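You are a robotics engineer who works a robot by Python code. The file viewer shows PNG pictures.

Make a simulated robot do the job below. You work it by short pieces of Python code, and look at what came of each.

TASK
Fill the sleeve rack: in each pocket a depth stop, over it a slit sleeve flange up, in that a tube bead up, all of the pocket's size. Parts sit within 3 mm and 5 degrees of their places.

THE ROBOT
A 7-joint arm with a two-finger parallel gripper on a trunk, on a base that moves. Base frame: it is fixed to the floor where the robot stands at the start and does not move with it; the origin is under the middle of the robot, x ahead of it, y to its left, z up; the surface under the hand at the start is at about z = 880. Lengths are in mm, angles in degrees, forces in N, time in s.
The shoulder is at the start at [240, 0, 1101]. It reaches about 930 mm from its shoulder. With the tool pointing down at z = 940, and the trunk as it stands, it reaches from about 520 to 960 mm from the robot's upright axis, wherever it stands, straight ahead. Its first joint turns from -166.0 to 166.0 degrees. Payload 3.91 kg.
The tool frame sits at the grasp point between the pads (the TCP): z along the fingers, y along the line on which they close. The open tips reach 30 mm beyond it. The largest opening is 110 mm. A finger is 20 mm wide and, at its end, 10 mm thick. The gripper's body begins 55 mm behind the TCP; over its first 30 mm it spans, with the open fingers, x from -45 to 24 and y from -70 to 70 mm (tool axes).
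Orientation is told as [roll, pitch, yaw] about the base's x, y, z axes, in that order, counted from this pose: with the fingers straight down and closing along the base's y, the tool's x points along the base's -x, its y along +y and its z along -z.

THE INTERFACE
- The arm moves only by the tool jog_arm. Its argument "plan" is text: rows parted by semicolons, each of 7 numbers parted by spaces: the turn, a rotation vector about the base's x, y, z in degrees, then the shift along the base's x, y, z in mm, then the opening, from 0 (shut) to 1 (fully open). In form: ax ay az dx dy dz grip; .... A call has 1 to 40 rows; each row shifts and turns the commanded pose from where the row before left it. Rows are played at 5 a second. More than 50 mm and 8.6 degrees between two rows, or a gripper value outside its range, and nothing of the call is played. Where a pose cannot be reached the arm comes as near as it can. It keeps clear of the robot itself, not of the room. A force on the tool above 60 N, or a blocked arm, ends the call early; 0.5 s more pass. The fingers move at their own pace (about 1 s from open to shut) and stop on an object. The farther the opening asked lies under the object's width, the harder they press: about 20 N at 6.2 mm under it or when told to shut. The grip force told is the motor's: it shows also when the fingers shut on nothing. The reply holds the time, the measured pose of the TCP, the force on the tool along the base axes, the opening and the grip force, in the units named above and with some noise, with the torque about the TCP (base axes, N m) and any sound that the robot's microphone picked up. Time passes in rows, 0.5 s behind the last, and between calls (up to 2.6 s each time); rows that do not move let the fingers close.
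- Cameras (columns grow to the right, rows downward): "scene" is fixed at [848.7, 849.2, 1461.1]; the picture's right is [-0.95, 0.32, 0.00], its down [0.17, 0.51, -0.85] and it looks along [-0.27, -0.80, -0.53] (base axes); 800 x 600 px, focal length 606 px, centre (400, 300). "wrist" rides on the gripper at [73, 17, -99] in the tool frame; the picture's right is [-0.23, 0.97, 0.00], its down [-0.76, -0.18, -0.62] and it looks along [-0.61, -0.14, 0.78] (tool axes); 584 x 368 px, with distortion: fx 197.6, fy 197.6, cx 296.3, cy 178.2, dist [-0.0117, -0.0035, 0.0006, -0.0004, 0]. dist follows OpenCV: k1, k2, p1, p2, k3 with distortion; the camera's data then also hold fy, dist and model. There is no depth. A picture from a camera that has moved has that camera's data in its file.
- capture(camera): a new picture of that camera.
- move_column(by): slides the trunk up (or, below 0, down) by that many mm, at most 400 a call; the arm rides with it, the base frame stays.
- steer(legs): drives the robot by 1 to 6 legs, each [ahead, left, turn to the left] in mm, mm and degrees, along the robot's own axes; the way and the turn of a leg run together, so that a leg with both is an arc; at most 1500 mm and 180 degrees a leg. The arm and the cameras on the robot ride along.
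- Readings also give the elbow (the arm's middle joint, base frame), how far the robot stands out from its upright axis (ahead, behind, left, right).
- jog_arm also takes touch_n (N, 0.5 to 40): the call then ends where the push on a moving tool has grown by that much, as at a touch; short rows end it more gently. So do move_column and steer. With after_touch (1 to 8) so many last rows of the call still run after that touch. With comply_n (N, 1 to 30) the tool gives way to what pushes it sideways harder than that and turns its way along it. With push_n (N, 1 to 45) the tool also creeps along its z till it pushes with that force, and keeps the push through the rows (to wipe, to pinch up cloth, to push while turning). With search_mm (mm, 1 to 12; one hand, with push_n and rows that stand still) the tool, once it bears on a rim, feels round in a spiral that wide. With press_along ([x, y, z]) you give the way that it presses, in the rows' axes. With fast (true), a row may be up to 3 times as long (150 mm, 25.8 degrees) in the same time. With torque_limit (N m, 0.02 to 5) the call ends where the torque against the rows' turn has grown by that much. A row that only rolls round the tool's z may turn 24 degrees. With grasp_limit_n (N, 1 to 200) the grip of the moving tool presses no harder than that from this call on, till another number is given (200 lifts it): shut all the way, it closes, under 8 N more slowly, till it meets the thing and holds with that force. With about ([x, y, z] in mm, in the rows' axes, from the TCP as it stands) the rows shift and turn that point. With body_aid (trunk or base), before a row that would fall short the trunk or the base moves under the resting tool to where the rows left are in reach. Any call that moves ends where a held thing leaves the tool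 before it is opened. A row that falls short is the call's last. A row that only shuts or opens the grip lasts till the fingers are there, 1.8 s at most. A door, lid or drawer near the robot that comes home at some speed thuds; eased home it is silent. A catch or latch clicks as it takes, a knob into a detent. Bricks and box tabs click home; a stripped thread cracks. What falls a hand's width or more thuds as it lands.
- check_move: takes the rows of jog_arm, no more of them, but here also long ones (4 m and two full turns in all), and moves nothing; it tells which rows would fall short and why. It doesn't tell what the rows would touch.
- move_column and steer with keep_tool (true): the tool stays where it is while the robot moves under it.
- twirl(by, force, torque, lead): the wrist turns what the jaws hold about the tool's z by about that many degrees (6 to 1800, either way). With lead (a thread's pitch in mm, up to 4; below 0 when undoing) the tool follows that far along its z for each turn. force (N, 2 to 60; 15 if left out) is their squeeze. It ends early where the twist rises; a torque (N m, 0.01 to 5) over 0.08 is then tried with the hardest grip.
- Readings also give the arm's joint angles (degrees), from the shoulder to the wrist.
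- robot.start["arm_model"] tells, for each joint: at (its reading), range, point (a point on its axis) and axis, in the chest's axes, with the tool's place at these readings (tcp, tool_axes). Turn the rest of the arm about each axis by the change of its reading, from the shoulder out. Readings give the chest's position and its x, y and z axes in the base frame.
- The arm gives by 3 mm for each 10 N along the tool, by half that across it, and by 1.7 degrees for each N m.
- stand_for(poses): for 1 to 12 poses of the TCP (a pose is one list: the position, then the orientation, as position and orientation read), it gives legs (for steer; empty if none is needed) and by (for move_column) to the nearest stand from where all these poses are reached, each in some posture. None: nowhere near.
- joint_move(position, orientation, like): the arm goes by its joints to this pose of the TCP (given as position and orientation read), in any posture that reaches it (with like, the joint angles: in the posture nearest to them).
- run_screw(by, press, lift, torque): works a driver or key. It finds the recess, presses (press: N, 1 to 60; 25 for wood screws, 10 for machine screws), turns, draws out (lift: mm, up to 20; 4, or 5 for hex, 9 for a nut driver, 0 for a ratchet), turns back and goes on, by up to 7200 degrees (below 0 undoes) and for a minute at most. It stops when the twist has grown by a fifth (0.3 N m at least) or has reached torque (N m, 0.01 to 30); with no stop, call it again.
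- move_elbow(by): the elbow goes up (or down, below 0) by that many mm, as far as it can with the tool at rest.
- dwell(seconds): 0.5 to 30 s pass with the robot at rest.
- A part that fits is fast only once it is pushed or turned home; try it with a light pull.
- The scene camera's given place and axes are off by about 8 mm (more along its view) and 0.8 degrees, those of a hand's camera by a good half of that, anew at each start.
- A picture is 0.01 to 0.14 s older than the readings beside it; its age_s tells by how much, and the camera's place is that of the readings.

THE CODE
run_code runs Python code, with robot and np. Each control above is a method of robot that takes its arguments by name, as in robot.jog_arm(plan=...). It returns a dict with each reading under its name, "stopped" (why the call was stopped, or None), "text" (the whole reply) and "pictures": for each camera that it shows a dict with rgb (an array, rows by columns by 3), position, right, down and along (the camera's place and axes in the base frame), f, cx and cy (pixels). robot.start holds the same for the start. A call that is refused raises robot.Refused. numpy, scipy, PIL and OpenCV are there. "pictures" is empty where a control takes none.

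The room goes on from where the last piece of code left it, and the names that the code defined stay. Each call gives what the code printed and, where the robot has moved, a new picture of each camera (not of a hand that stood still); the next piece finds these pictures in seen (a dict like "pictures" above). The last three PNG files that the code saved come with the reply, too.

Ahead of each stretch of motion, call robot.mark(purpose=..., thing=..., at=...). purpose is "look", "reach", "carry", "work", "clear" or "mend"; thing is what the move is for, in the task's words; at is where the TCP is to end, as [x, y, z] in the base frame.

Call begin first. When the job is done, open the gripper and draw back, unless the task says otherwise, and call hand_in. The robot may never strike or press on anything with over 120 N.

Request:
begin()

```text
The code runs in /workdir/runs/start0.
t: 0.0
position: [548.4, -279.3, 1160.9]
orientation: [0.1, 0.1, 0.0]
force: [-1.0, -0.1, -0.3]
torque: [0.01, 0.02, 0.02]
grip_width: 110.1
finger_force: 0.1
joint angles: [-12.4, 104.6, 60.0, 105.1, 66.3, 113.7, 78.4]
elbow: [583.7, 44.5, 1210.1]
trunk travel left (down, up): [-616.0, 67.0]
robot x, y, heading: [1.2, 1.1, 0.2]
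stands out: [649.0, 340.0, 340.0, 350.0]
chest position: [139.8, 0.4, 1099.7]
chest axes: [[1.0, 0.0, 0.0], [0.0, 1.0, 0.0], [0.0, 0.0, 1.0]]
at 0 s; pictures: scene, wrist
```

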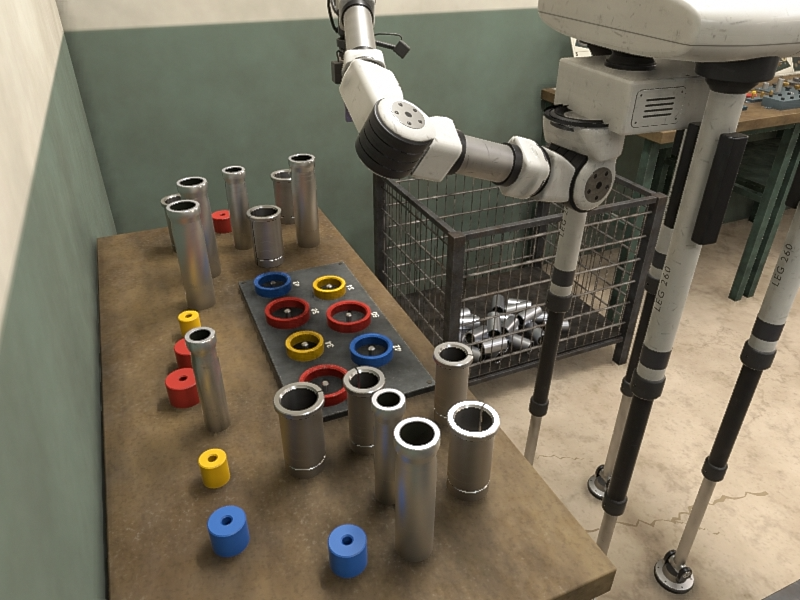

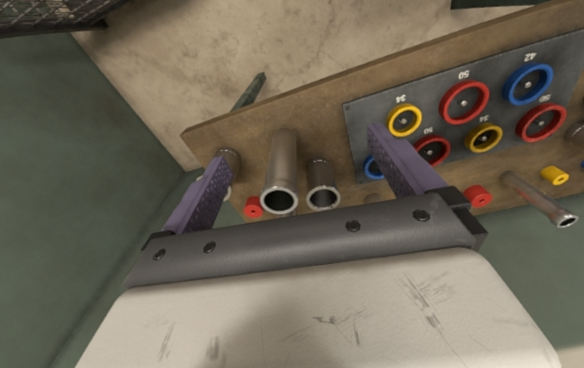

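```python
import numpy as np, cv2
from PIL import Image
s=robot.start
for k,v in s.items():
    if k!='pictures': print(k,v)
for k,p in s['pictures'].items():
    print(k,{a:(b if a!='rgb' else b.shape) for a,b in p.items()})
sc=s['pictures']['scene']['rgb']
def crop(img,box,scale,name):
    im=Image.fromarray(img).crop(box); im=im.resize((int(im.width*scale),int(im.height*scale)),Image.BICUBIC); im.save(name)
crop(sc,(130,130,400,350),4,'a.png')
crop(sc,(140,300,520,600),3,'b.png')
crop(s['pictures']['wrist']['rgb'],(150,0,584,260),3,'c.png')
```

```text
stopped None
text t: 0.0
position: [548.4, -279.3, 1160.9]
orientation: [0.1, 0.1, 0.0]
force: [-1.0, -0.1, -0.3]
torque: [0.01, 0.02, 0.02]
grip_width: 110.1
finger_force: 0.1
joint angles: [-12.4, 104.6, 60.0, 105.1, 66.3, 113.7, 78.4]
elbow: [583.7, 44.5, 1210.1]
trunk travel left (down, up): [-616.0, 67.0]
robot x, y, heading: [1.2, 1.1, 0.2]
stands out: [649.0, 340.0, 340.0, 350.0]
chest position: [139.8, 0.4, 1099.7]
chest axes: [[1.0, 0.0, 0.0], [0.0, 1.0, 0.0], [0.0, 0.0, 1.0]]
t 0.0
position [548.4, -279.3, 1160.9]
orientation [0.1, 0.1, 0.0]
force [-1.0, -0.1, -0.3]
torque [0.01, 0.02, 0.02]
grip_width 110.1
finger_force 0.1
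joint angles [-12.4, 104.6, 60.0, 105.1, 66.3, 113.7, 78.4]
elbow [583.7, 44.5, 1210.1]
trunk travel left (down, up) [-616.0, 67.0]
robot x, y, heading [1.2, 1.1, 0.2]
stands out [649.0, 340.0, 340.0, 350.0]
chest position [139.8, 0.4, 1099.7]
chest axes [[1.0, 0.0, 0.0], [0.0, 1.0, 0.0], [0.0, 0.0, 1.0]]
arm_model {'at': [-12.44, 104.55, 60.0, 105.11, 66.26, 113.68, 78.37], 'range': [[-164.0, 164.0], [-66.0, 124.0], [-147.0, 147.0], [2.0, 147.0], [-164.0, 164.0], [-115.0, 115.0], [-172.0, 172.0]], 'point': [[100.0, 0.0, 100.0], [100.0, 0.0, 0.0], [202.1, 22.5, 27.1], [442.5, 44.2, 107.5], [454.0, -60.0, 166.8], [408.8, -279.6, 265.2], [408.8, -279.6, 195.2]], 'axis': [[0.0, 0.0, -1.0], [0.2154, -0.9765, 0.0], [0.9452, 0.2084, 0.2513], [0.3202, -0.4414, -0.8383], [-0.1847, -0.8969, 0.4017], [0.9794, -0.2017, 0.0], [0.0, -0.0001, -1.0]], 'slides': [False, False, False, False, False, False, False], 'tcp': [408.8, -279.6, 60.2], 'tool_axes': [[-1.0, 0.0002, 0.0], [0.0002, 1.0, -0.0001], [0.0, -0.0001, -1.0]]}
scene {'position': array([ 848.7,  849.2, 1461.1]), 'right': array([-0.9479,  0.3187,  0.    ]), 'down': array([ 0.1703,  0.5065, -0.8452]), 'along': array([-0.2694, -0.8012, -0.5344]), 'f': 606.4, 'cx': 400.0, 'cy': 300.0, 'age_s': 0.02, 'rgb': (600, 800, 3)}
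wrist {'position': array([ 475.9, -263.4, 1259.6]), 'right': array([ 2.268e-01,  9.739e-01, -2.000e-04]), 'down': array([ 0.7612, -0.1772,  0.6239]), 'along': array([ 0.6076, -0.1417, -0.7815]), 'f': 197.6, 'cx': 296.3, 'cy': 178.2, 'fy': 197.6, 'dist': array([-0.0117, -0.0035,  0.0006, -0.0004,  0.    ]), 'model': 'radial', 'age_s': 0.045, 'rgb': (368, 584, 3)}
at 0 s; pictures: a.png, b.png, c.png
```

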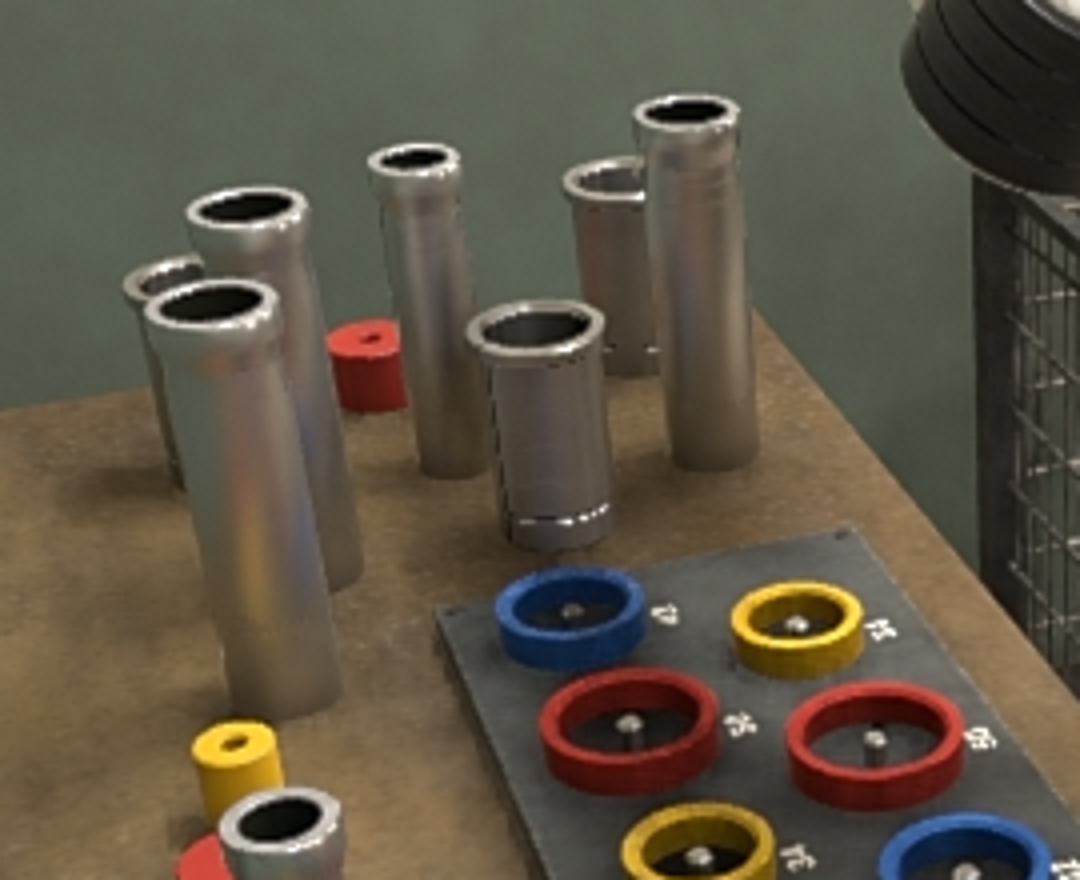

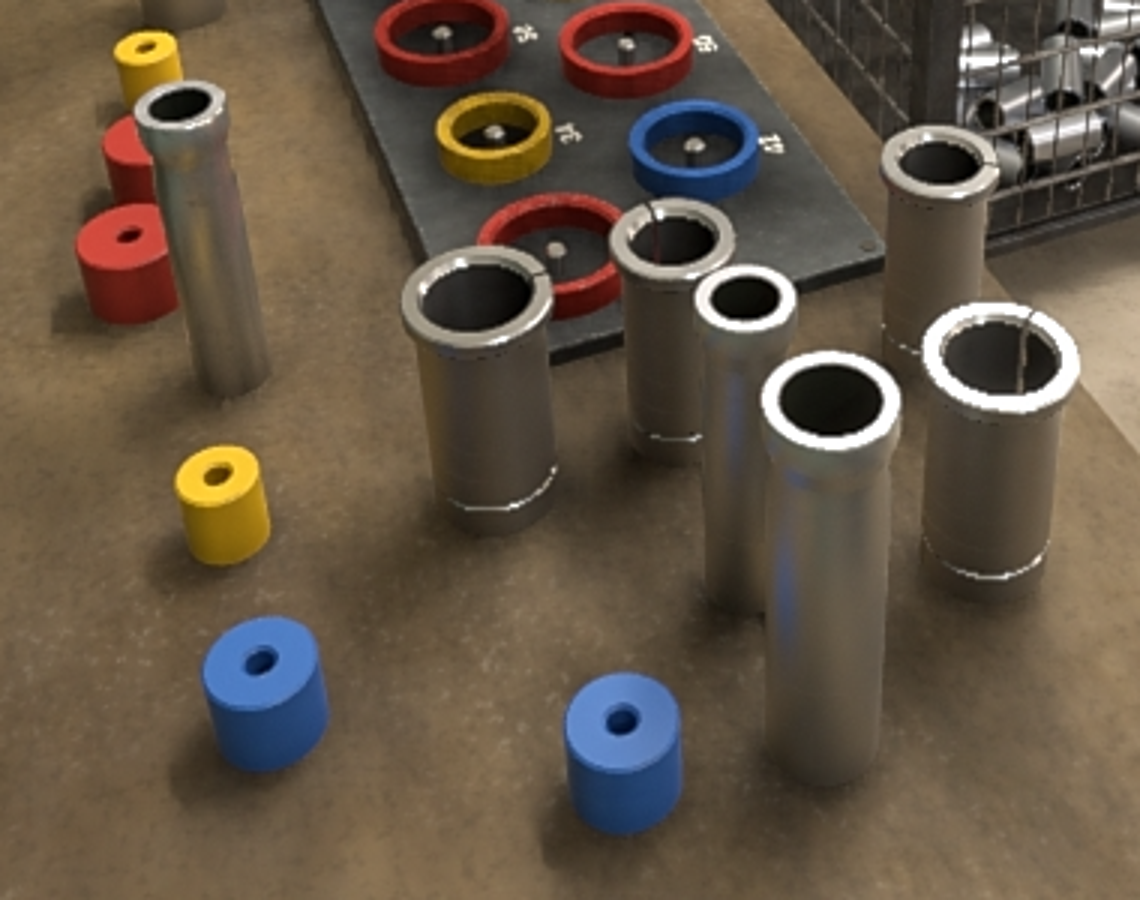

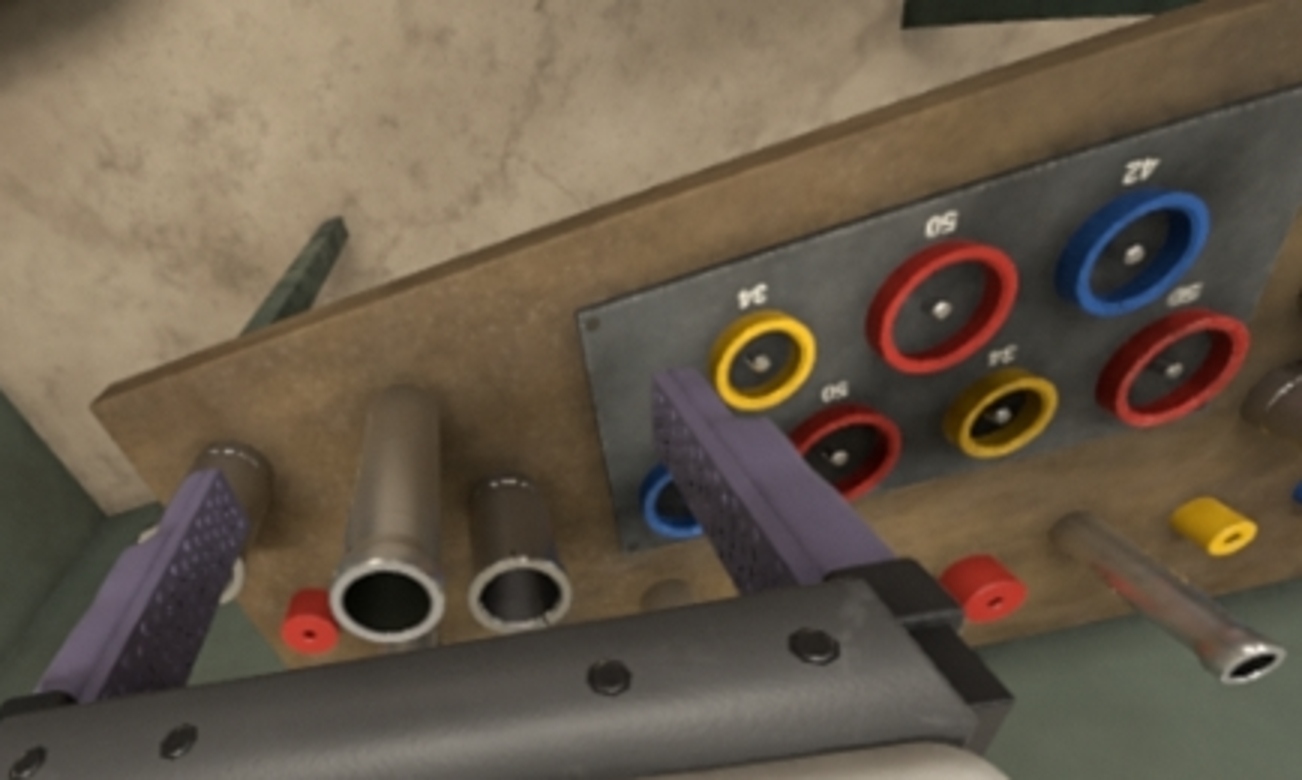

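```python
import time
def grab(cam,n=6):
    ps=[robot.capture(camera=cam) for i in range(n)]
    p=dict(ps[-1]['pictures'][cam]); p['rgb']=np.mean([q['pictures'][cam]['rgb'].astype(float) for q in ps],0)
    for k in ['position','right','down','along']:
        p[k]=np.mean([q['pictures'][cam][k] for q in ps],0)
    p['reads']=[{k:v for k,v in q.items() if k!='pictures'} for q in ps]
    return p
t0=time.time()
S0=grab('scene',10); W0=grab('wrist',10)
print(time.time()-t0)
print(W0['reads'][-1]); 
for r in W0['reads']: print(r.get('position'),r.get('orientation'),r.get('t'))
def crop(img,box,scale,name,grid=None,gamma=1.0):
    a=np.clip(img,0,255)
    if gamma!=1: a=255*(a/255.)**gamma
    im=Image.fromarray(a.astype(np.uint8)).crop(box); im=im.resize((int(im.width*scale),int(im.height*scale)),Image.BICUBIC)
    if grid:
        from PIL import ImageDraw
        d=ImageDraw.Draw(im)
        for x in range((box[0]//grid+1)*grid,box[2],grid):
            X=(x-box[0]+.5)*scale; d.line([(X,0),(X,8)],fill=(0,255,0)); d.text((X+2,8),str(x),fill=(0,255,0))
        for y in range((box[1]//grid+1)*grid,box[3],grid):
            Y=(y-box[1]+.5)*scale; d.line([(0,Y),(8,Y)],fill=(0,255,0)); d.text((10,Y-4),str(y),fill=(0,255,0))
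    im.save(name)
crop(S0['rgb'],(230,250,450,430),5,'a.png',10)
crop(S0['rgb'],(260,320,520,590),4,'b.png',10)
crop(S0['rgb'],(140,140,340,320),5.5,'c.png',10)
```

```text
7.0768091678619385
{'stopped': None, 'text': 'taken', 'taken': ''}
None None None
None None None
None None None
None None None
None None None
None None None
None None None
None None None
None None None
None None None
at 0 s; pictures: a.png, b.png, c.png
```

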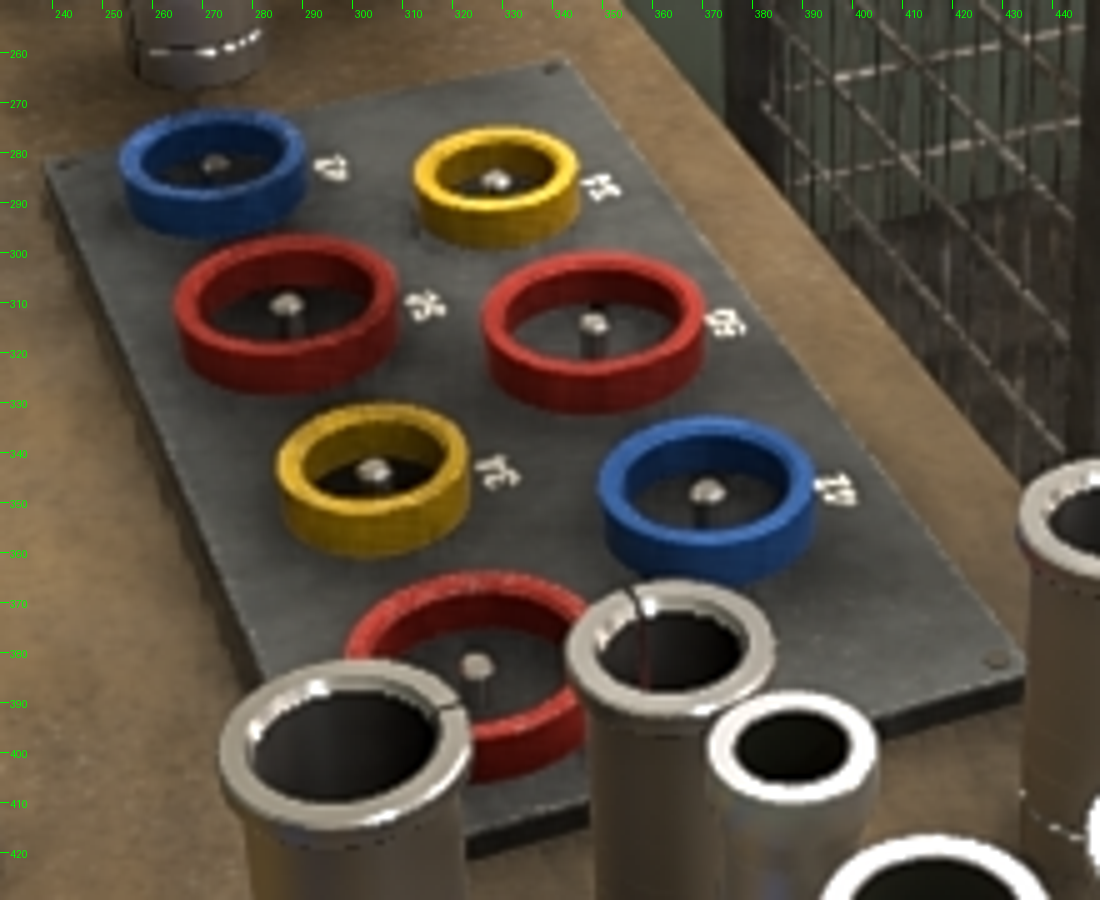

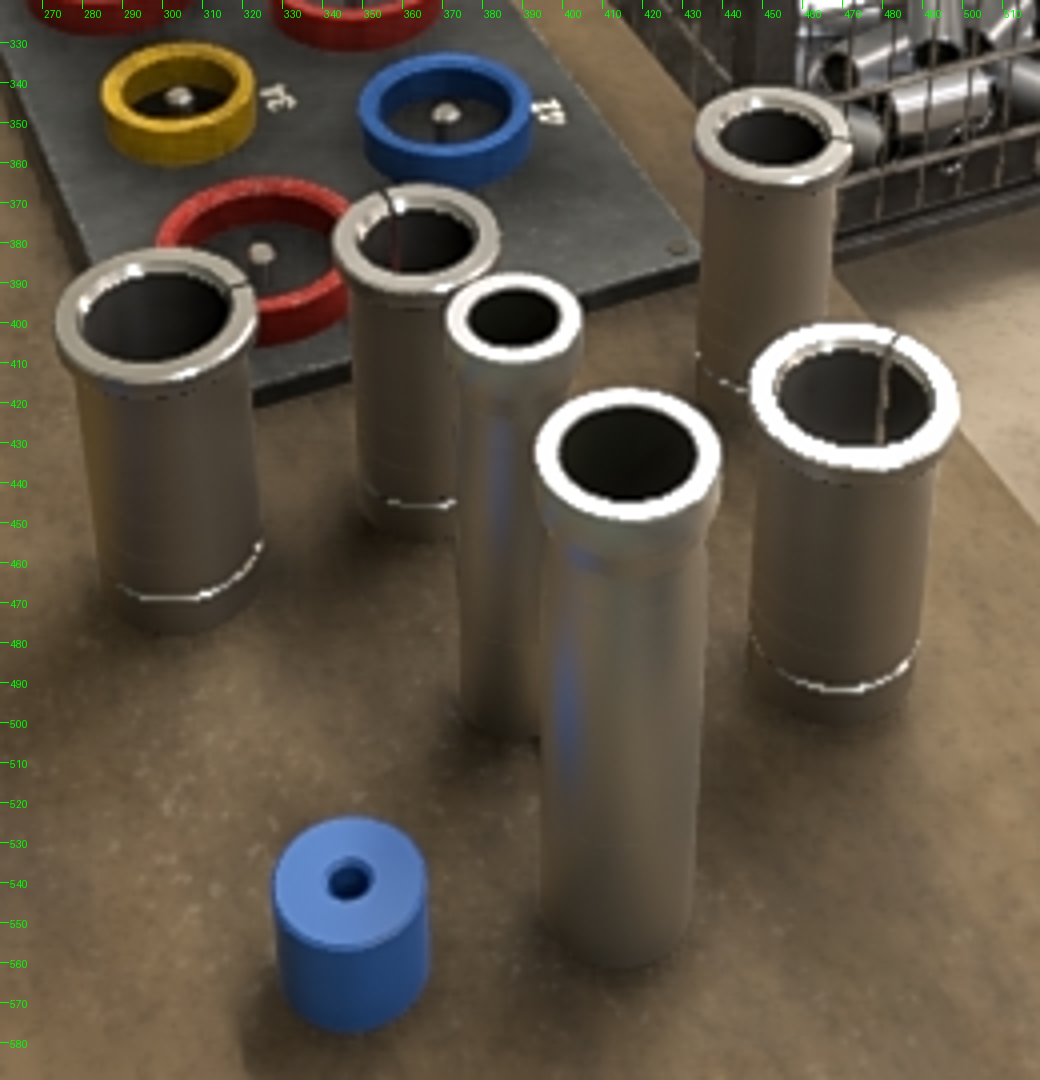

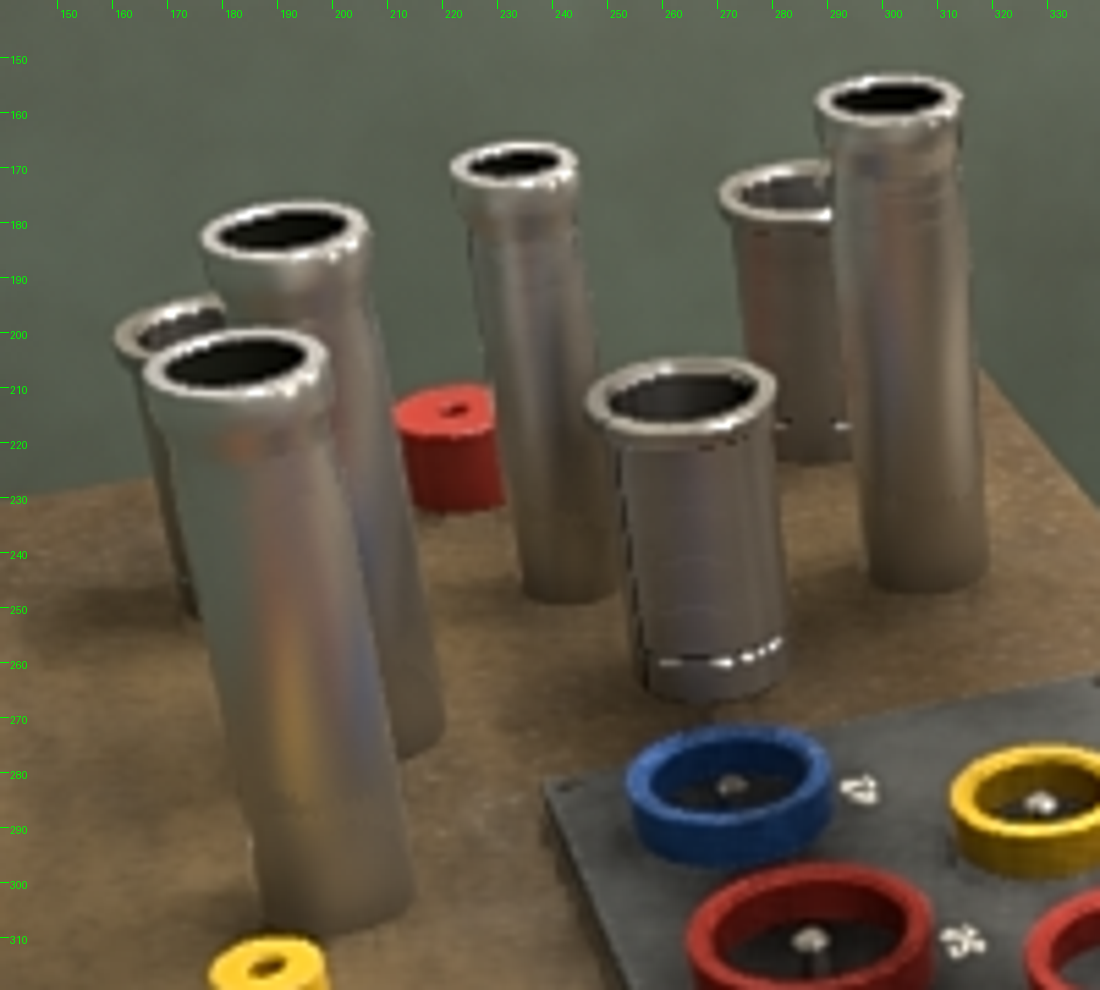

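```python
def camR(p): return np.array([p['right'],p['down'],p['along']],float)
def Kd(p):
    return np.array([[p['f'],0,p['cx']],[0,p.get('fy',p['f']),p['cy']],[0,0,1.]]), np.array(p.get('dist',np.zeros(5)),float)
def proj(p,X):
    X=np.atleast_2d(X).astype(float); c=(X-p['position'])@camR(p).T
    x=c[:,0]/c[:,2]; y=c[:,1]/c[:,2]; K,d=Kd(p); r2=x*x+y*y
    g=1+d[0]*r2+d[1]*r2*r2+d[4]*r2**3
    xd=x*g+2*d[2]*x*y+d[3]*(r2+2*x*x); yd=y*g+d[2]*(r2+2*y*y)+2*d[3]*x*y
    return np.c_[K[0,0]*xd+K[0,2],K[1,1]*yd+K[1,2]]
def ray(p,uv):
    K,d=Kd(p); n=cv2.undistortPointsIter(np.array(uv,float).reshape(-1,1,2),K,d,None,None,(cv2.TERM_CRITERIA_COUNT,40,0)).reshape(-1,2)
    r=np.c_[n,np.ones(len(n))]@camR(p); return r/np.linalg.norm(r,axis=1)[:,None]
def onz(p,uv,z):
    r=ray(p,uv); return p['position']+r*((z-p['position'][2])/r[:,2])[:,None]
def tri(obs):
    A=np.zeros((3,3));b=np.zeros(3)
    for p,uv in obs:
        r=ray(p,uv)[0]; M=np.eye(3)-np.outer(r,r); A+=M; b+=M@p['position']
    X=np.linalg.solve(A,b); return X,[np.round(proj(p,X)[0]-uv,1) for p,uv in obs]
np.set_printoptions(precision=2,suppress=True,linewidth=160)
w=lambda x,y:(150+x/3-.5,y/3-.5)
a=lambda x,y:(230+x/5-.5,250+y/5-.5)
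pins={'Y1':(a(497,180),w(761,363)),'R2':(a(594,323),w(942,310)),'B2':(a(708,491),w(1134,254)),'R1':(a(287,304),w(840,457)),'Y2':(a(374,470),w(1003,415)),'R3':(a(478,666),w(1174,370)),'c1':(a(566,58),w(578,313)),'c2':(a(45,160),w(623,552))}
for k,(u,v) in pins.items(): print(k,tri([(S0,u),(W0,v)]))
c=lambda x,y:(140+x/5.5-.5,140+y/5.5-.5)
print('tube',tri([(S0,c(889,99)),(W0,w(388,600))]))
print('sleeve',tri([(S0,c(682,396)),(W0,w(520,594))]))
print('redstop',tri([(S0,c(453,410)),(W0,w(309,635))]))
b=lambda x,y:(140+x/3-.5,300+y/3-.5)
print('redstop',tri([(S0,b(130,236)),(W0,w(995,602))]))
print('ystop',tri([(S0,b(218,475)),(W0,w(1232,537))]))
print('tube',tri([(S0,b(181,103)),(W0,w(1253,662))]))
crop(S0['rgb'],(150,295,270,445),6,'a.png',10)
crop(S0['rgb'],(180,435,380,590),5,'b.png',10)
crop(W0['rgb'],(330,30,584,240),4.5,'c.png',10)
```

```text
Y1 (array([669.14, -94.96, 890.73]), [array([-0.3, -0.1]), array([ 0.1, -0.3])])
R2 (array([658.65,  10.7 , 891.98]), [array([0.3, 0. ]), array([-0.1,  0.3])])
B2 (array([648.04, 114.91, 892.47]), [array([0.8, 0.1]), array([-0.5,  0.7])])
R1 (array([755.56, -33.05, 892.71]), [array([0.2, 0.1]), array([-0.1,  0.1])])
Y2 (array([745.31,  71.98, 893.26]), [array([0.5, 0.1]), array([-0.2,  0.4])])
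R3 (array([734.68, 175.87, 893.38]), [array([1. , 0.2]), array([-0.4,  0.7])])
c1 (array([ 616.33, -205.71,  874.97]), [array([-0.3, -0.1]), array([ 0.1, -0.3])])
c2 (array([ 823.77, -186.3 ,  877.45]), [array([-0.3, -0.2]), array([ 0. , -0.3])])
tube (array([ 662.75, -331.92, 1055.83]), [array([-1.2, -1.2]), array([ 0.5, -2.2])])
sleeve (array([ 754.22, -273.74,  975.31]), [array([-0.8, -0.7]), array([ 0.2, -1. ])])
redstop (array([ 830.89, -464.19,  902.03]), [array([-1.5, -1.6]), array([ 0.4, -1.8])])
redstop (array([927.85, 115.95, 905.88]), [array([0.2, 0.1]), array([-0. ,  0.1])])
ystop (array([897.14, 285.26, 905.37]), [array([1.9, 0.7]), array([-0.4,  0.9])])
tube (array([ 887.06,  187.21, 1020.86]), [array([1.6, 1. ]), array([-0.3,  1.1])])
at 0 s; pictures: a.png, b.png, c.png
```

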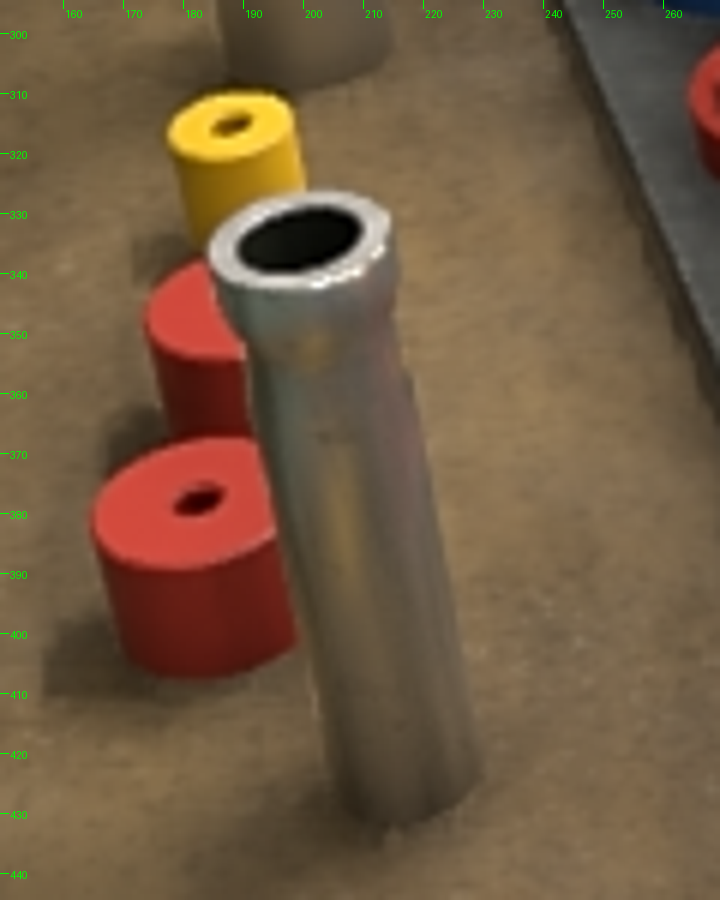

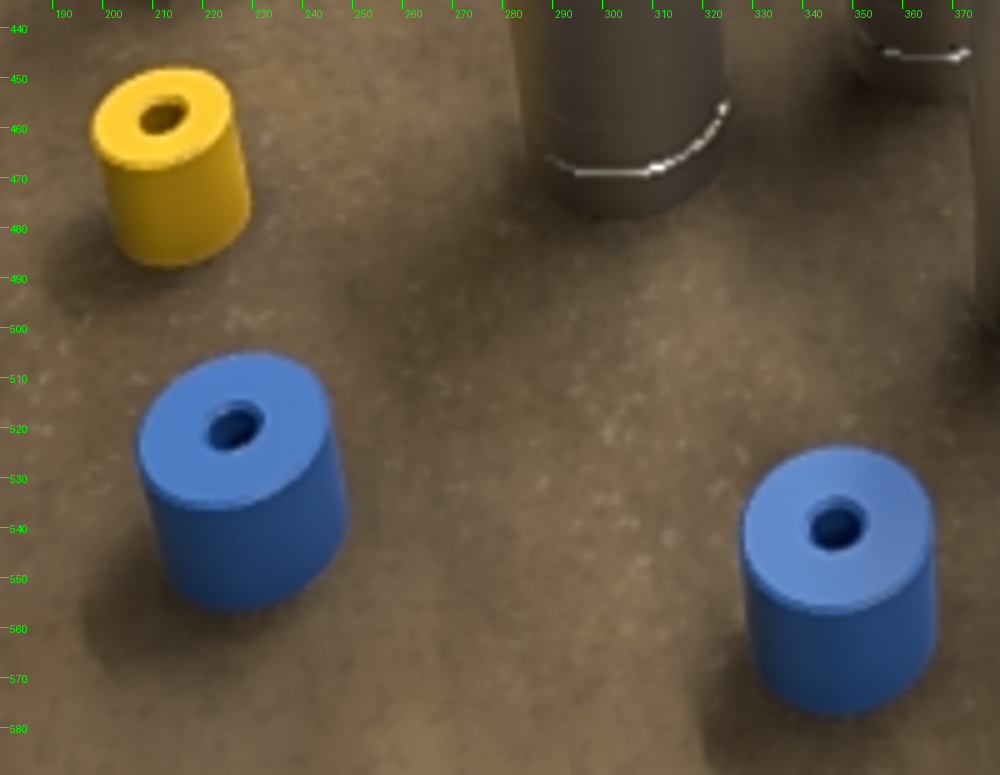

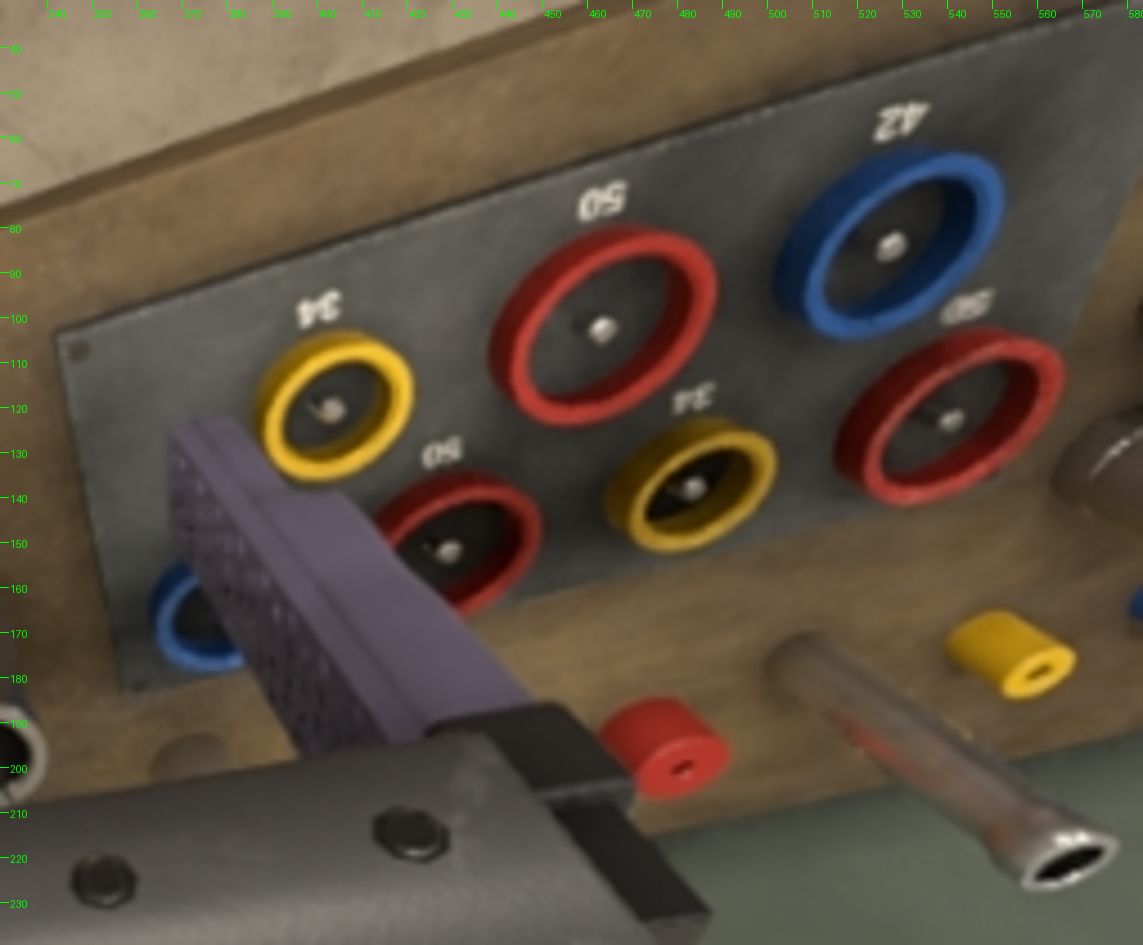

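```python
from scipy.optimize import least_squares
from scipy.spatial.transform import Rotation as Rot
th=np.linspace(0,2*np.pi,180,endpoint=False)
def circ(x,y,z,r,t=th): return np.c_[x+r*np.cos(t),y+r*np.sin(t),np.full(len(t),float(z))]
raw={'SA':((298.7,398.3),50,477.5),'SB':((363.5,379),42,454),'SC':((452.8,353.5),40,424),'SD':((473.3,418.8),52.5,500),
'SE':((263.5,211.5),35,267),'SF':((284,174.4),28,224),'SG':((174,199),28,254),
'TA':((388,398.8),34,504),'TB':((416.5,433),46.5,561),'TC':((199.5,334.5),31,432),'TD':((301.1,157.5),27,247),'TE':((233,169),23,249),'TF':((191.3,181.3),31,278),'TG':((182.2,205.3),34,309),
'y1':((188,315),21.3,339),'y2':((211.8,457.8),28.3,487.7),'r1':((188.5,345),31,372),'r2':((182.5,378),35,407),'r3':((221.9,214),22.5,232.5),'b1':((226.3,520),38.7,556.7),'b2':((347,539.6),39,577.7)}
ZT=868
rough={}
for k,(c_,wd,bot) in raw.items():
    dr={'S':6,'T':3}.get(k[0],0)
    def f(q):
        x,y,z,r=q; t=proj(S0,circ(x,y,z,r)); bb=proj(S0,circ(x,y,ZT,r-dr))
        return [*(proj(S0,[x,y,z])[0]-c_),np.ptp(t[:,0])-wd,bb[:,1].max()-bot]
    q=least_squares(f,[750,0,950,20]).x; rough[k]=q; print(k,q[:2],'h %.1f  D %.1f'%(q[2]-ZT,2*q[3]))
for k,(c_,wd) in {'B1':(a(213,158),189/5),'Y1':(a(497,170),168/5),'R1':(a(287,296),227/5),'R2':(a(594,315),224/5),'Y2':(a(373,458),194/5),'B2':(a(707,482),218/5),'R3':(a(477,658),266/5)}.items():
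    def f(q):
        x,y,r=q; t=proj(S0,circ(x,y,896,r))
        return [*(proj(S0,[x,y,896])[0]-c_),np.ptp(t[:,0])-wd]
    q=least_squares(f,[750,0,20]).x; print(k,q[:2],2*q[2]); rough[k]=np.r_[q[:2],896,q[2]]
print(onz(S0,[(97,238),(614,570),(318,210),(108,598)],ZT))
```

```text
SA [788.67 293.46] h 109.9  D 58.7
SB [706.1  283.43] h 109.7  D 51.9
SC [579.64 267.16] h 106.7  D 52.5
SD [606.48 390.84] h 109.5  D 59.5
SE [ 753.3  -267.86] h 108.2  D 66.9
SF [ 682.6  -453.26] h 109.2  D 61.4
SG [ 916.33 -374.1 ] h 113.7  D 53.6
TA [702.48 373.57] h 152.1  D 36.8
TB [697.98 450.83] h 172.3  D 44.8
TC [889.41 184.12] h 151.7  D 37.3
TD [ 661.76 -324.83] h 187.6  D 53.3
TE [ 794.27 -355.12] h 168.8  D 44.6
TF [ 874.49 -258.76] h 188.4  D 53.8
TG [ 893.33 -148.96] h 189.3  D 53.8
y1 [915.06 -52.71] h 36.7  D 33.8
y2 [899.92 279.97] h 34.2  D 33.4
r1 [917.78  31.12] h 34.7  D 45.9
r2 [929.19 109.37] h 33.5  D 48.0
r3 [ 828.27 -455.33] h 33.7  D 48.6
b1 [891.1  379.13] h 35.2  D 41.1
b2 [772.16 445.46] h 35.6  D 41.2
B1 [ 765.55 -134.28] 68.24059753861255
Y1 [668.73 -92.64] 60.91429093088665
R1 [755.5  -33.16] 76.43295034623593
R2 [659.2   11.61] 75.42776291612395
Y2 [745.63  68.68] 60.55090009249397
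B2 [649.44 114.35] 67.81585735492864
R3 [735.93 174.61] 76.10886166538674
[[1096.04 -490.92  868.  ]
 [ 504.79  547.54  868.  ]
 [ 607.24 -484.28  868.  ]
 [1017.77  408.47  868.  ]]
at 0 s; pictures: none, as the robot has not moved
```

```python
print(onz(S0,[(675,575),(603,484)],10))
for k in range(4):
    p=robot.capture(camera='wrist')['pictures']['wrist']; print(p['position'],np.round(p['along'],5).tolist(),p['age_s'])
poses=[[916,-380,975,0,0,0],[828,-458,915,0,0,0],[891,379,915,0,0,0],[772,445,915,0,0,0],[929,109,915,0,0,90],[580,267,975,0,0,0],[649,114,925,0,0,0],[659,11,1190,0,0,0],[659,11,925,0,0,0],[874,-259,1180,0,0,0],[916,-380,1150,0,0,0],[698,451,1160,0,0,0]]
print(robot.stand_for(poses=poses))
print(robot.check_move(plan="0 0 0 200 300 0 1; 0 0 0 140 358 -100 1"))
print(robot.check_move(plan="0 0 0 200 300 0 1"))
crop(S0['rgb'],(300,0,480,190),5,'a.png',10)
crop(W0['rgb'],(160,110,360,240),5,'c.png',10)
```

```text
[[-134.9   174.05   10.  ]
 [-133.03 -143.13   10.  ]]
[ 475.9 -263.4 1259.6] [0.6076, -0.1417, -0.7815] 0.045
[ 475.9 -263.4 1259.6] [0.6076, -0.1417, -0.7815] 0.045
[ 475.9 -263.4 1259.6] [0.6076, -0.1417, -0.7815] 0.045
[ 475.9 -263.4 1259.6] [0.6076, -0.1417, -0.7815] 0.045
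{'stopped': None, 'text': 'legs: [[150.0, -75.0, 0.0]]\nby: 0.0', 'legs': [[150.0, -75.0, 0.0]], 'by': 0.0, 'pictures': {}}
{'stopped': None, 'text': 'would fall short: row 2 (row 2: joint 7 at its end (1 is at the shoulder); short by 158.0 mm and 0.0 degrees; no clear posture reaches the last pose from here; it does with the base 200.0 mm ahead and 0.0 to the left; it does with the tool turned by [21.0, -21.0, 0.0] degrees about the base axes; with body_aid the robot looks for a place from which the rows are in reach)', 'would fall short': 'row 2 (row 2: joint 7 at its end (1 is at the shoulder); short by 158.0 mm and 0.0 degrees; no clear posture reaches the last pose from here; it does with the base 200.0 mm ahead and 0.0 to the left; it does with the tool turned by [21.0, -21.0, 0.0] degrees about the base axes; with body_aid the robot looks for a place from which the rows are in reach)', 'pictures': {}}
{'stopped': None, 'text': 'every row is in reach', 'every row is in reach': '', 'pictures': {}}
at 0 s; pictures: scene, wrist, a.png, c.png
```

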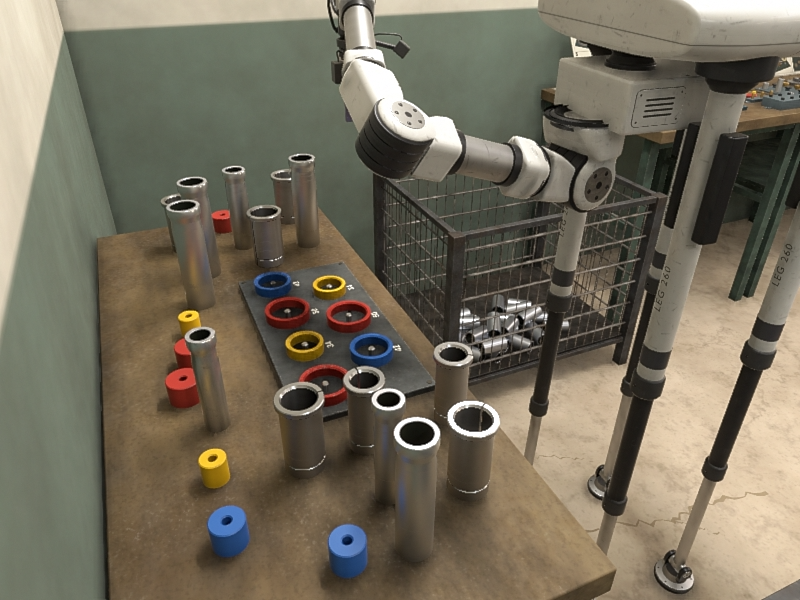

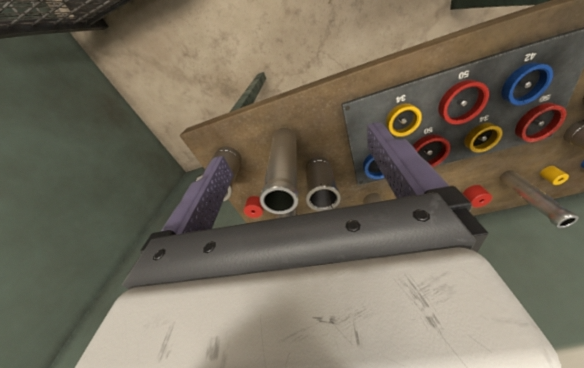

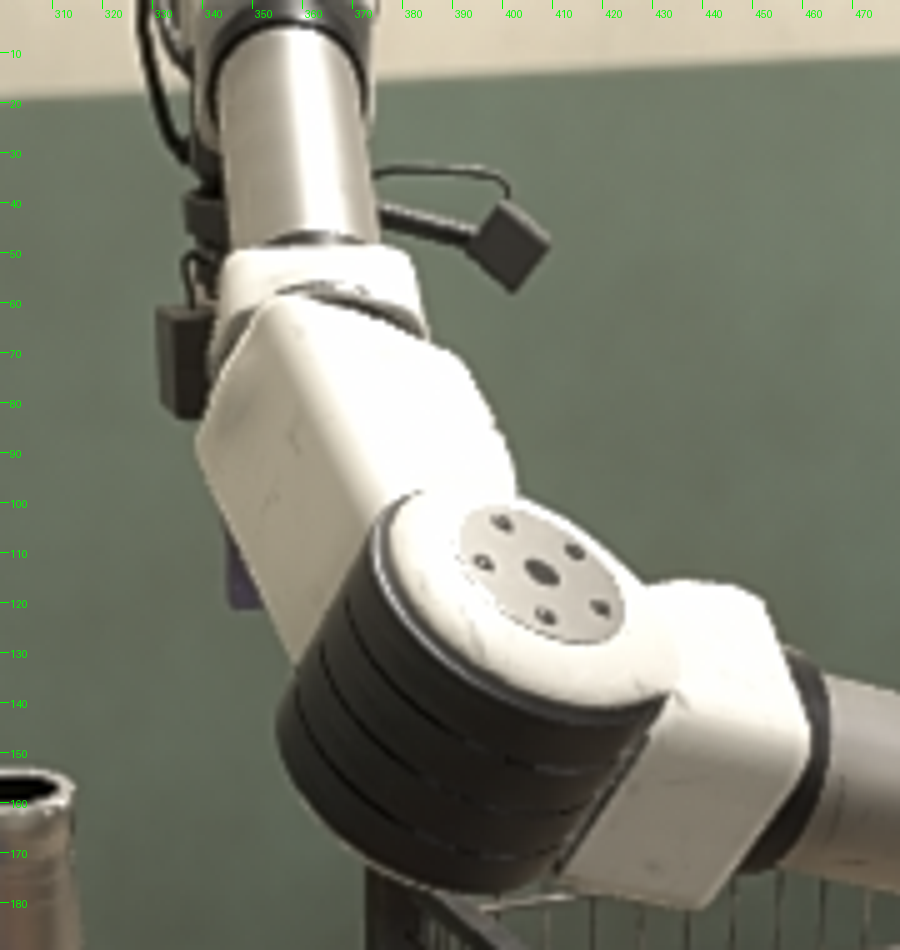

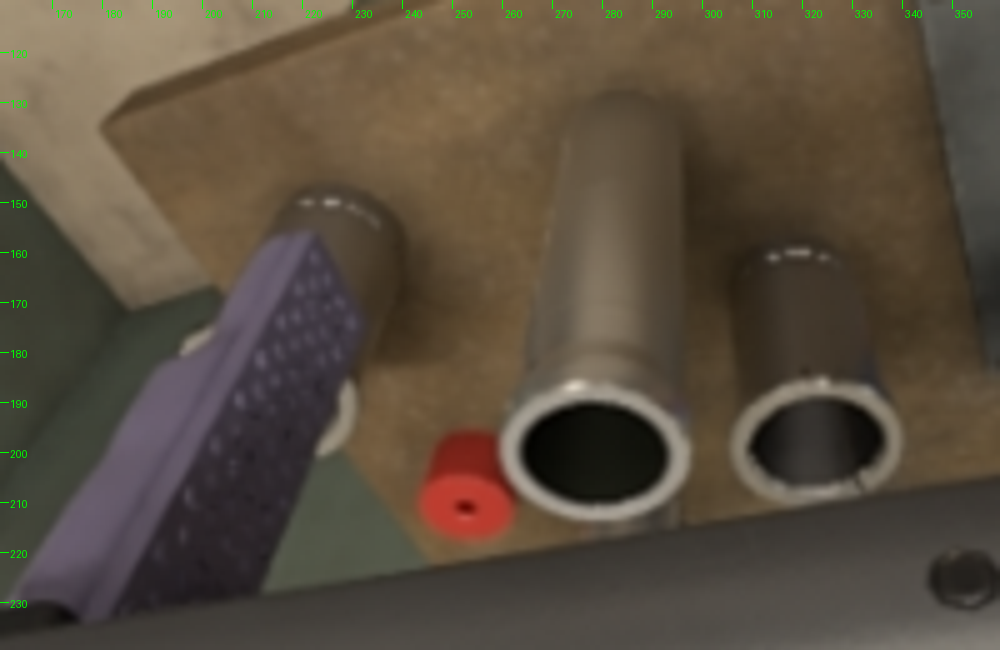

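```python
AM=robot.start['arm_model']
at=np.array(AM['at']);PT=np.array(AM['point']);AX=np.array(AM['axis']);AX/=np.linalg.norm(AX,axis=1)[:,None];RG=np.array(AM['range'])
R0=np.array([[-1,0,0],[0,1,0],[0,0,-1.]])
def toolR(o): return Rot.from_euler('xyz',o,degrees=True).as_matrix()@R0
def rodr(a,t):
    K=np.array([[0,-a[2],a[1]],[a[2],0,-a[0]],[-a[1],a[0],0]]); return np.eye(3)+np.sin(t)*K+(1-np.cos(t))*K@K
def fk(q):
    R=np.eye(3);t=np.zeros(3);pts=[]
    for i in range(7):
        pts.append(R@PT[i]+t)
        Ri=rodr(AX[i],np.radians(q[i]-at[i])); t=t+R@(PT[i]-Ri@PT[i]); R=R@Ri
    return R@np.array(AM['tcp'])+t,R@np.array(AM['tool_axes']).T,np.array(pts)
def ikset(pos,chest):
    out=[]
    for j3 in [0,20,40,60,80,100]:
        def f(v):
            q=np.r_[v[0],v[1],j3,v[2],v[3],v[4],0]; p,R,_=fk(q)
            return np.r_[p+chest-pos,300*(R[:,2]-[0,0,-1])]
        idx=[0,1,3,4,5]
        r=least_squares(f,[-20,100,80,j3,80],bounds=(RG[idx,0],RG[idx,1]),max_nfev=40)
        if r.cost<1:
            v=r.x;q=np.r_[v[0],v[1],j3,v[2],v[3],v[4],0]; out.append((j3,int(fk(q)[2][3][2]+chest[2]),int(q[3])))
    return out
tests=[[916,-410,975],[916,-410,1130],[828,-458,915],[891,379,915],[891,379,1100],[580,267,975],[659,11,1185],[659,11,925],[874,-259,1185],[698,451,1165],[662,-325,1185]]
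for ch in [[250,-10,1100],[250,-10,1160],[270,-10,1160]]:
    print(ch)
    for p in tests: print('  ',p,ikset(np.array(p),np.array(ch)))
```

```text
[250, -10, 1100]
   [916, -410, 975] [(40, 1066, 41), (60, 1093, 41), (80, 1126, 41), (100, 1161, 41)]
   [916, -410, 1130] []
   [828, -458, 915] [(60, 1026, 61), (80, 1081, 61), (100, 1143, 61)]
   [891, 379, 915] [(40, 997, 56), (60, 1034, 56), (80, 1084, 56), (100, 1139, 56)]
   [891, 379, 1100] [(60, 1161, 42), (80, 1195, 42), (100, 1230, 42)]
   [580, 267, 975] [(80, 1158, 129)]
   [659, 11, 1185] []
   [659, 11, 925] [(80, 1038, 140)]
   [874, -259, 1185] [(80, 1259, 63)]
   [698, 451, 1165] [(80, 1250, 67)]
   [662, -325, 1185] []
[250, -10, 1160]
   [916, -410, 975] [(20, 1072, 44), (40, 1089, 44), (60, 1116, 44), (80, 1151, 44), (100, 1190, 44)]
   [916, -410, 1130] [(40, 1207, 28), (60, 1222, 28), (80, 1241, 28), (100, 1260, 28)]
   [828, -458, 915] [(40, 1015, 60), (60, 1051, 60), (80, 1104, 60), (100, 1165, 60)]
   [891, 379, 915] [(20, 1007, 56), (40, 1026, 56), (60, 1060, 56), (80, 1108, 56), (100, 1162, 56)]
   [891, 379, 1100] [(60, 1177, 50), (80, 1221, 50), (100, 1266, 50)]
   [580, 267, 975] [(80, 1079, 131), (100, 1325, 131)]
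   [659, 11, 1185] [(60, 1330, 126)]
   [659, 11, 925] [(100, 1221, 140)]
   [874, -259, 1185] [(80, 1286, 71), (100, 1356, 71)]
   [698, 451, 1165] [(80, 1275, 74), (100, 1349, 74)]
   [662, -325, 1185] [(80, 1366, 103)]
[270, -10, 1160]
   [916, -410, 975] [(40, 1069, 52), (60, 1102, 52), (80, 1147, 52), (100, 1196, 52)]
   [916, -410, 1130] [(60, 1206, 40), (80, 1239, 40), (100, 1272, 41)]
   [828, -458, 915] [(40, 1001, 66), (60, 1040, 66), (80, 1099, 66), (100, 1167, 66)]
   [891, 379, 915] [(40, 1010, 62), (60, 1048, 62), (80, 1102, 62), (100, 1166, 62)]
   [891, 379, 1100] [(60, 1168, 57), (80, 1221, 57), (100, 1275, 57)]
   [580, 267, 975] [(80, 1076, 133), (100, 1333, 133)]
   [659, 11, 1185] []
   [659, 11, 925] [(100, 1222, 143)]
   [874, -259, 1185] [(80, 1293, 77)]
   [698, 451, 1165] [(80, 1278, 78)]
   [662, -325, 1185] []
at 0 s; pictures: none, as the robot has not moved
```

```python
def show(r):
    print(r['text'] if r.get('stopped') else {k:r[k] for k in r if k not in('text','pictures','stopped','chest axes','stands out','trunk travel left (down, up)','robot x, y, heading')})
robot.mark(purpose='reach',thing='depth stops, sleeves and tubes on the bench',at=[653,-299,1221])
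r=robot.move_column(by=60); show(r)
r=robot.steer(legs=[[105,-20,0]]); print(r['text'])
W1=grab('wrist',5); W1['r']=r; W0['r']=robot.start
crop(W1['rgb'],(130,0,584,260),2.6,'c.png',20)
```

```text
{'t': 1.3, 'position': [549.7, -278.9, 1219.9], 'orientation': [0.1, 0.1, 0.0], 'force': [0.5, 0.4, -1.1], 'torque': [0.0, 0.03, -0.02], 'grip_width': 110.1, 'finger_force': 0.0, 'joint angles': [-12.5, 104.5, 60.1, 105.1, 66.3, 113.6, 78.4], 'elbow': [582.5, 45.5, 1265.2], 'chest position': [141.0, -0.3, 1160.2]}
t: 2.8
position: [654.2, -299.3, 1219.7]
orientation: [0.1, 0.1, 0.0]
force: [0.0, -0.3, -0.6]
torque: [0.01, 0.01, 0.0]
grip_width: 110.1
finger_force: 0.1
joint angles: [-12.5, 104.6, 60.0, 105.1, 66.3, 113.6, 78.4]
elbow: [687.2, 24.0, 1267.7]
trunk travel left (down, up): [-675.0, 7.0]
robot x, y, heading: [107.0, -18.7, 0.1]
stands out: [650.0, 340.0, 340.0, 350.0]
chest position: [246.1, -20.6, 1159.9]
chest axes: [[1.0, -0.0001, -0.0008], [0.0001, 1.0, 0.0003], [0.0008, -0.0003, 1.0]]
at 3 s; pictures: scene, wrist, c.png
```

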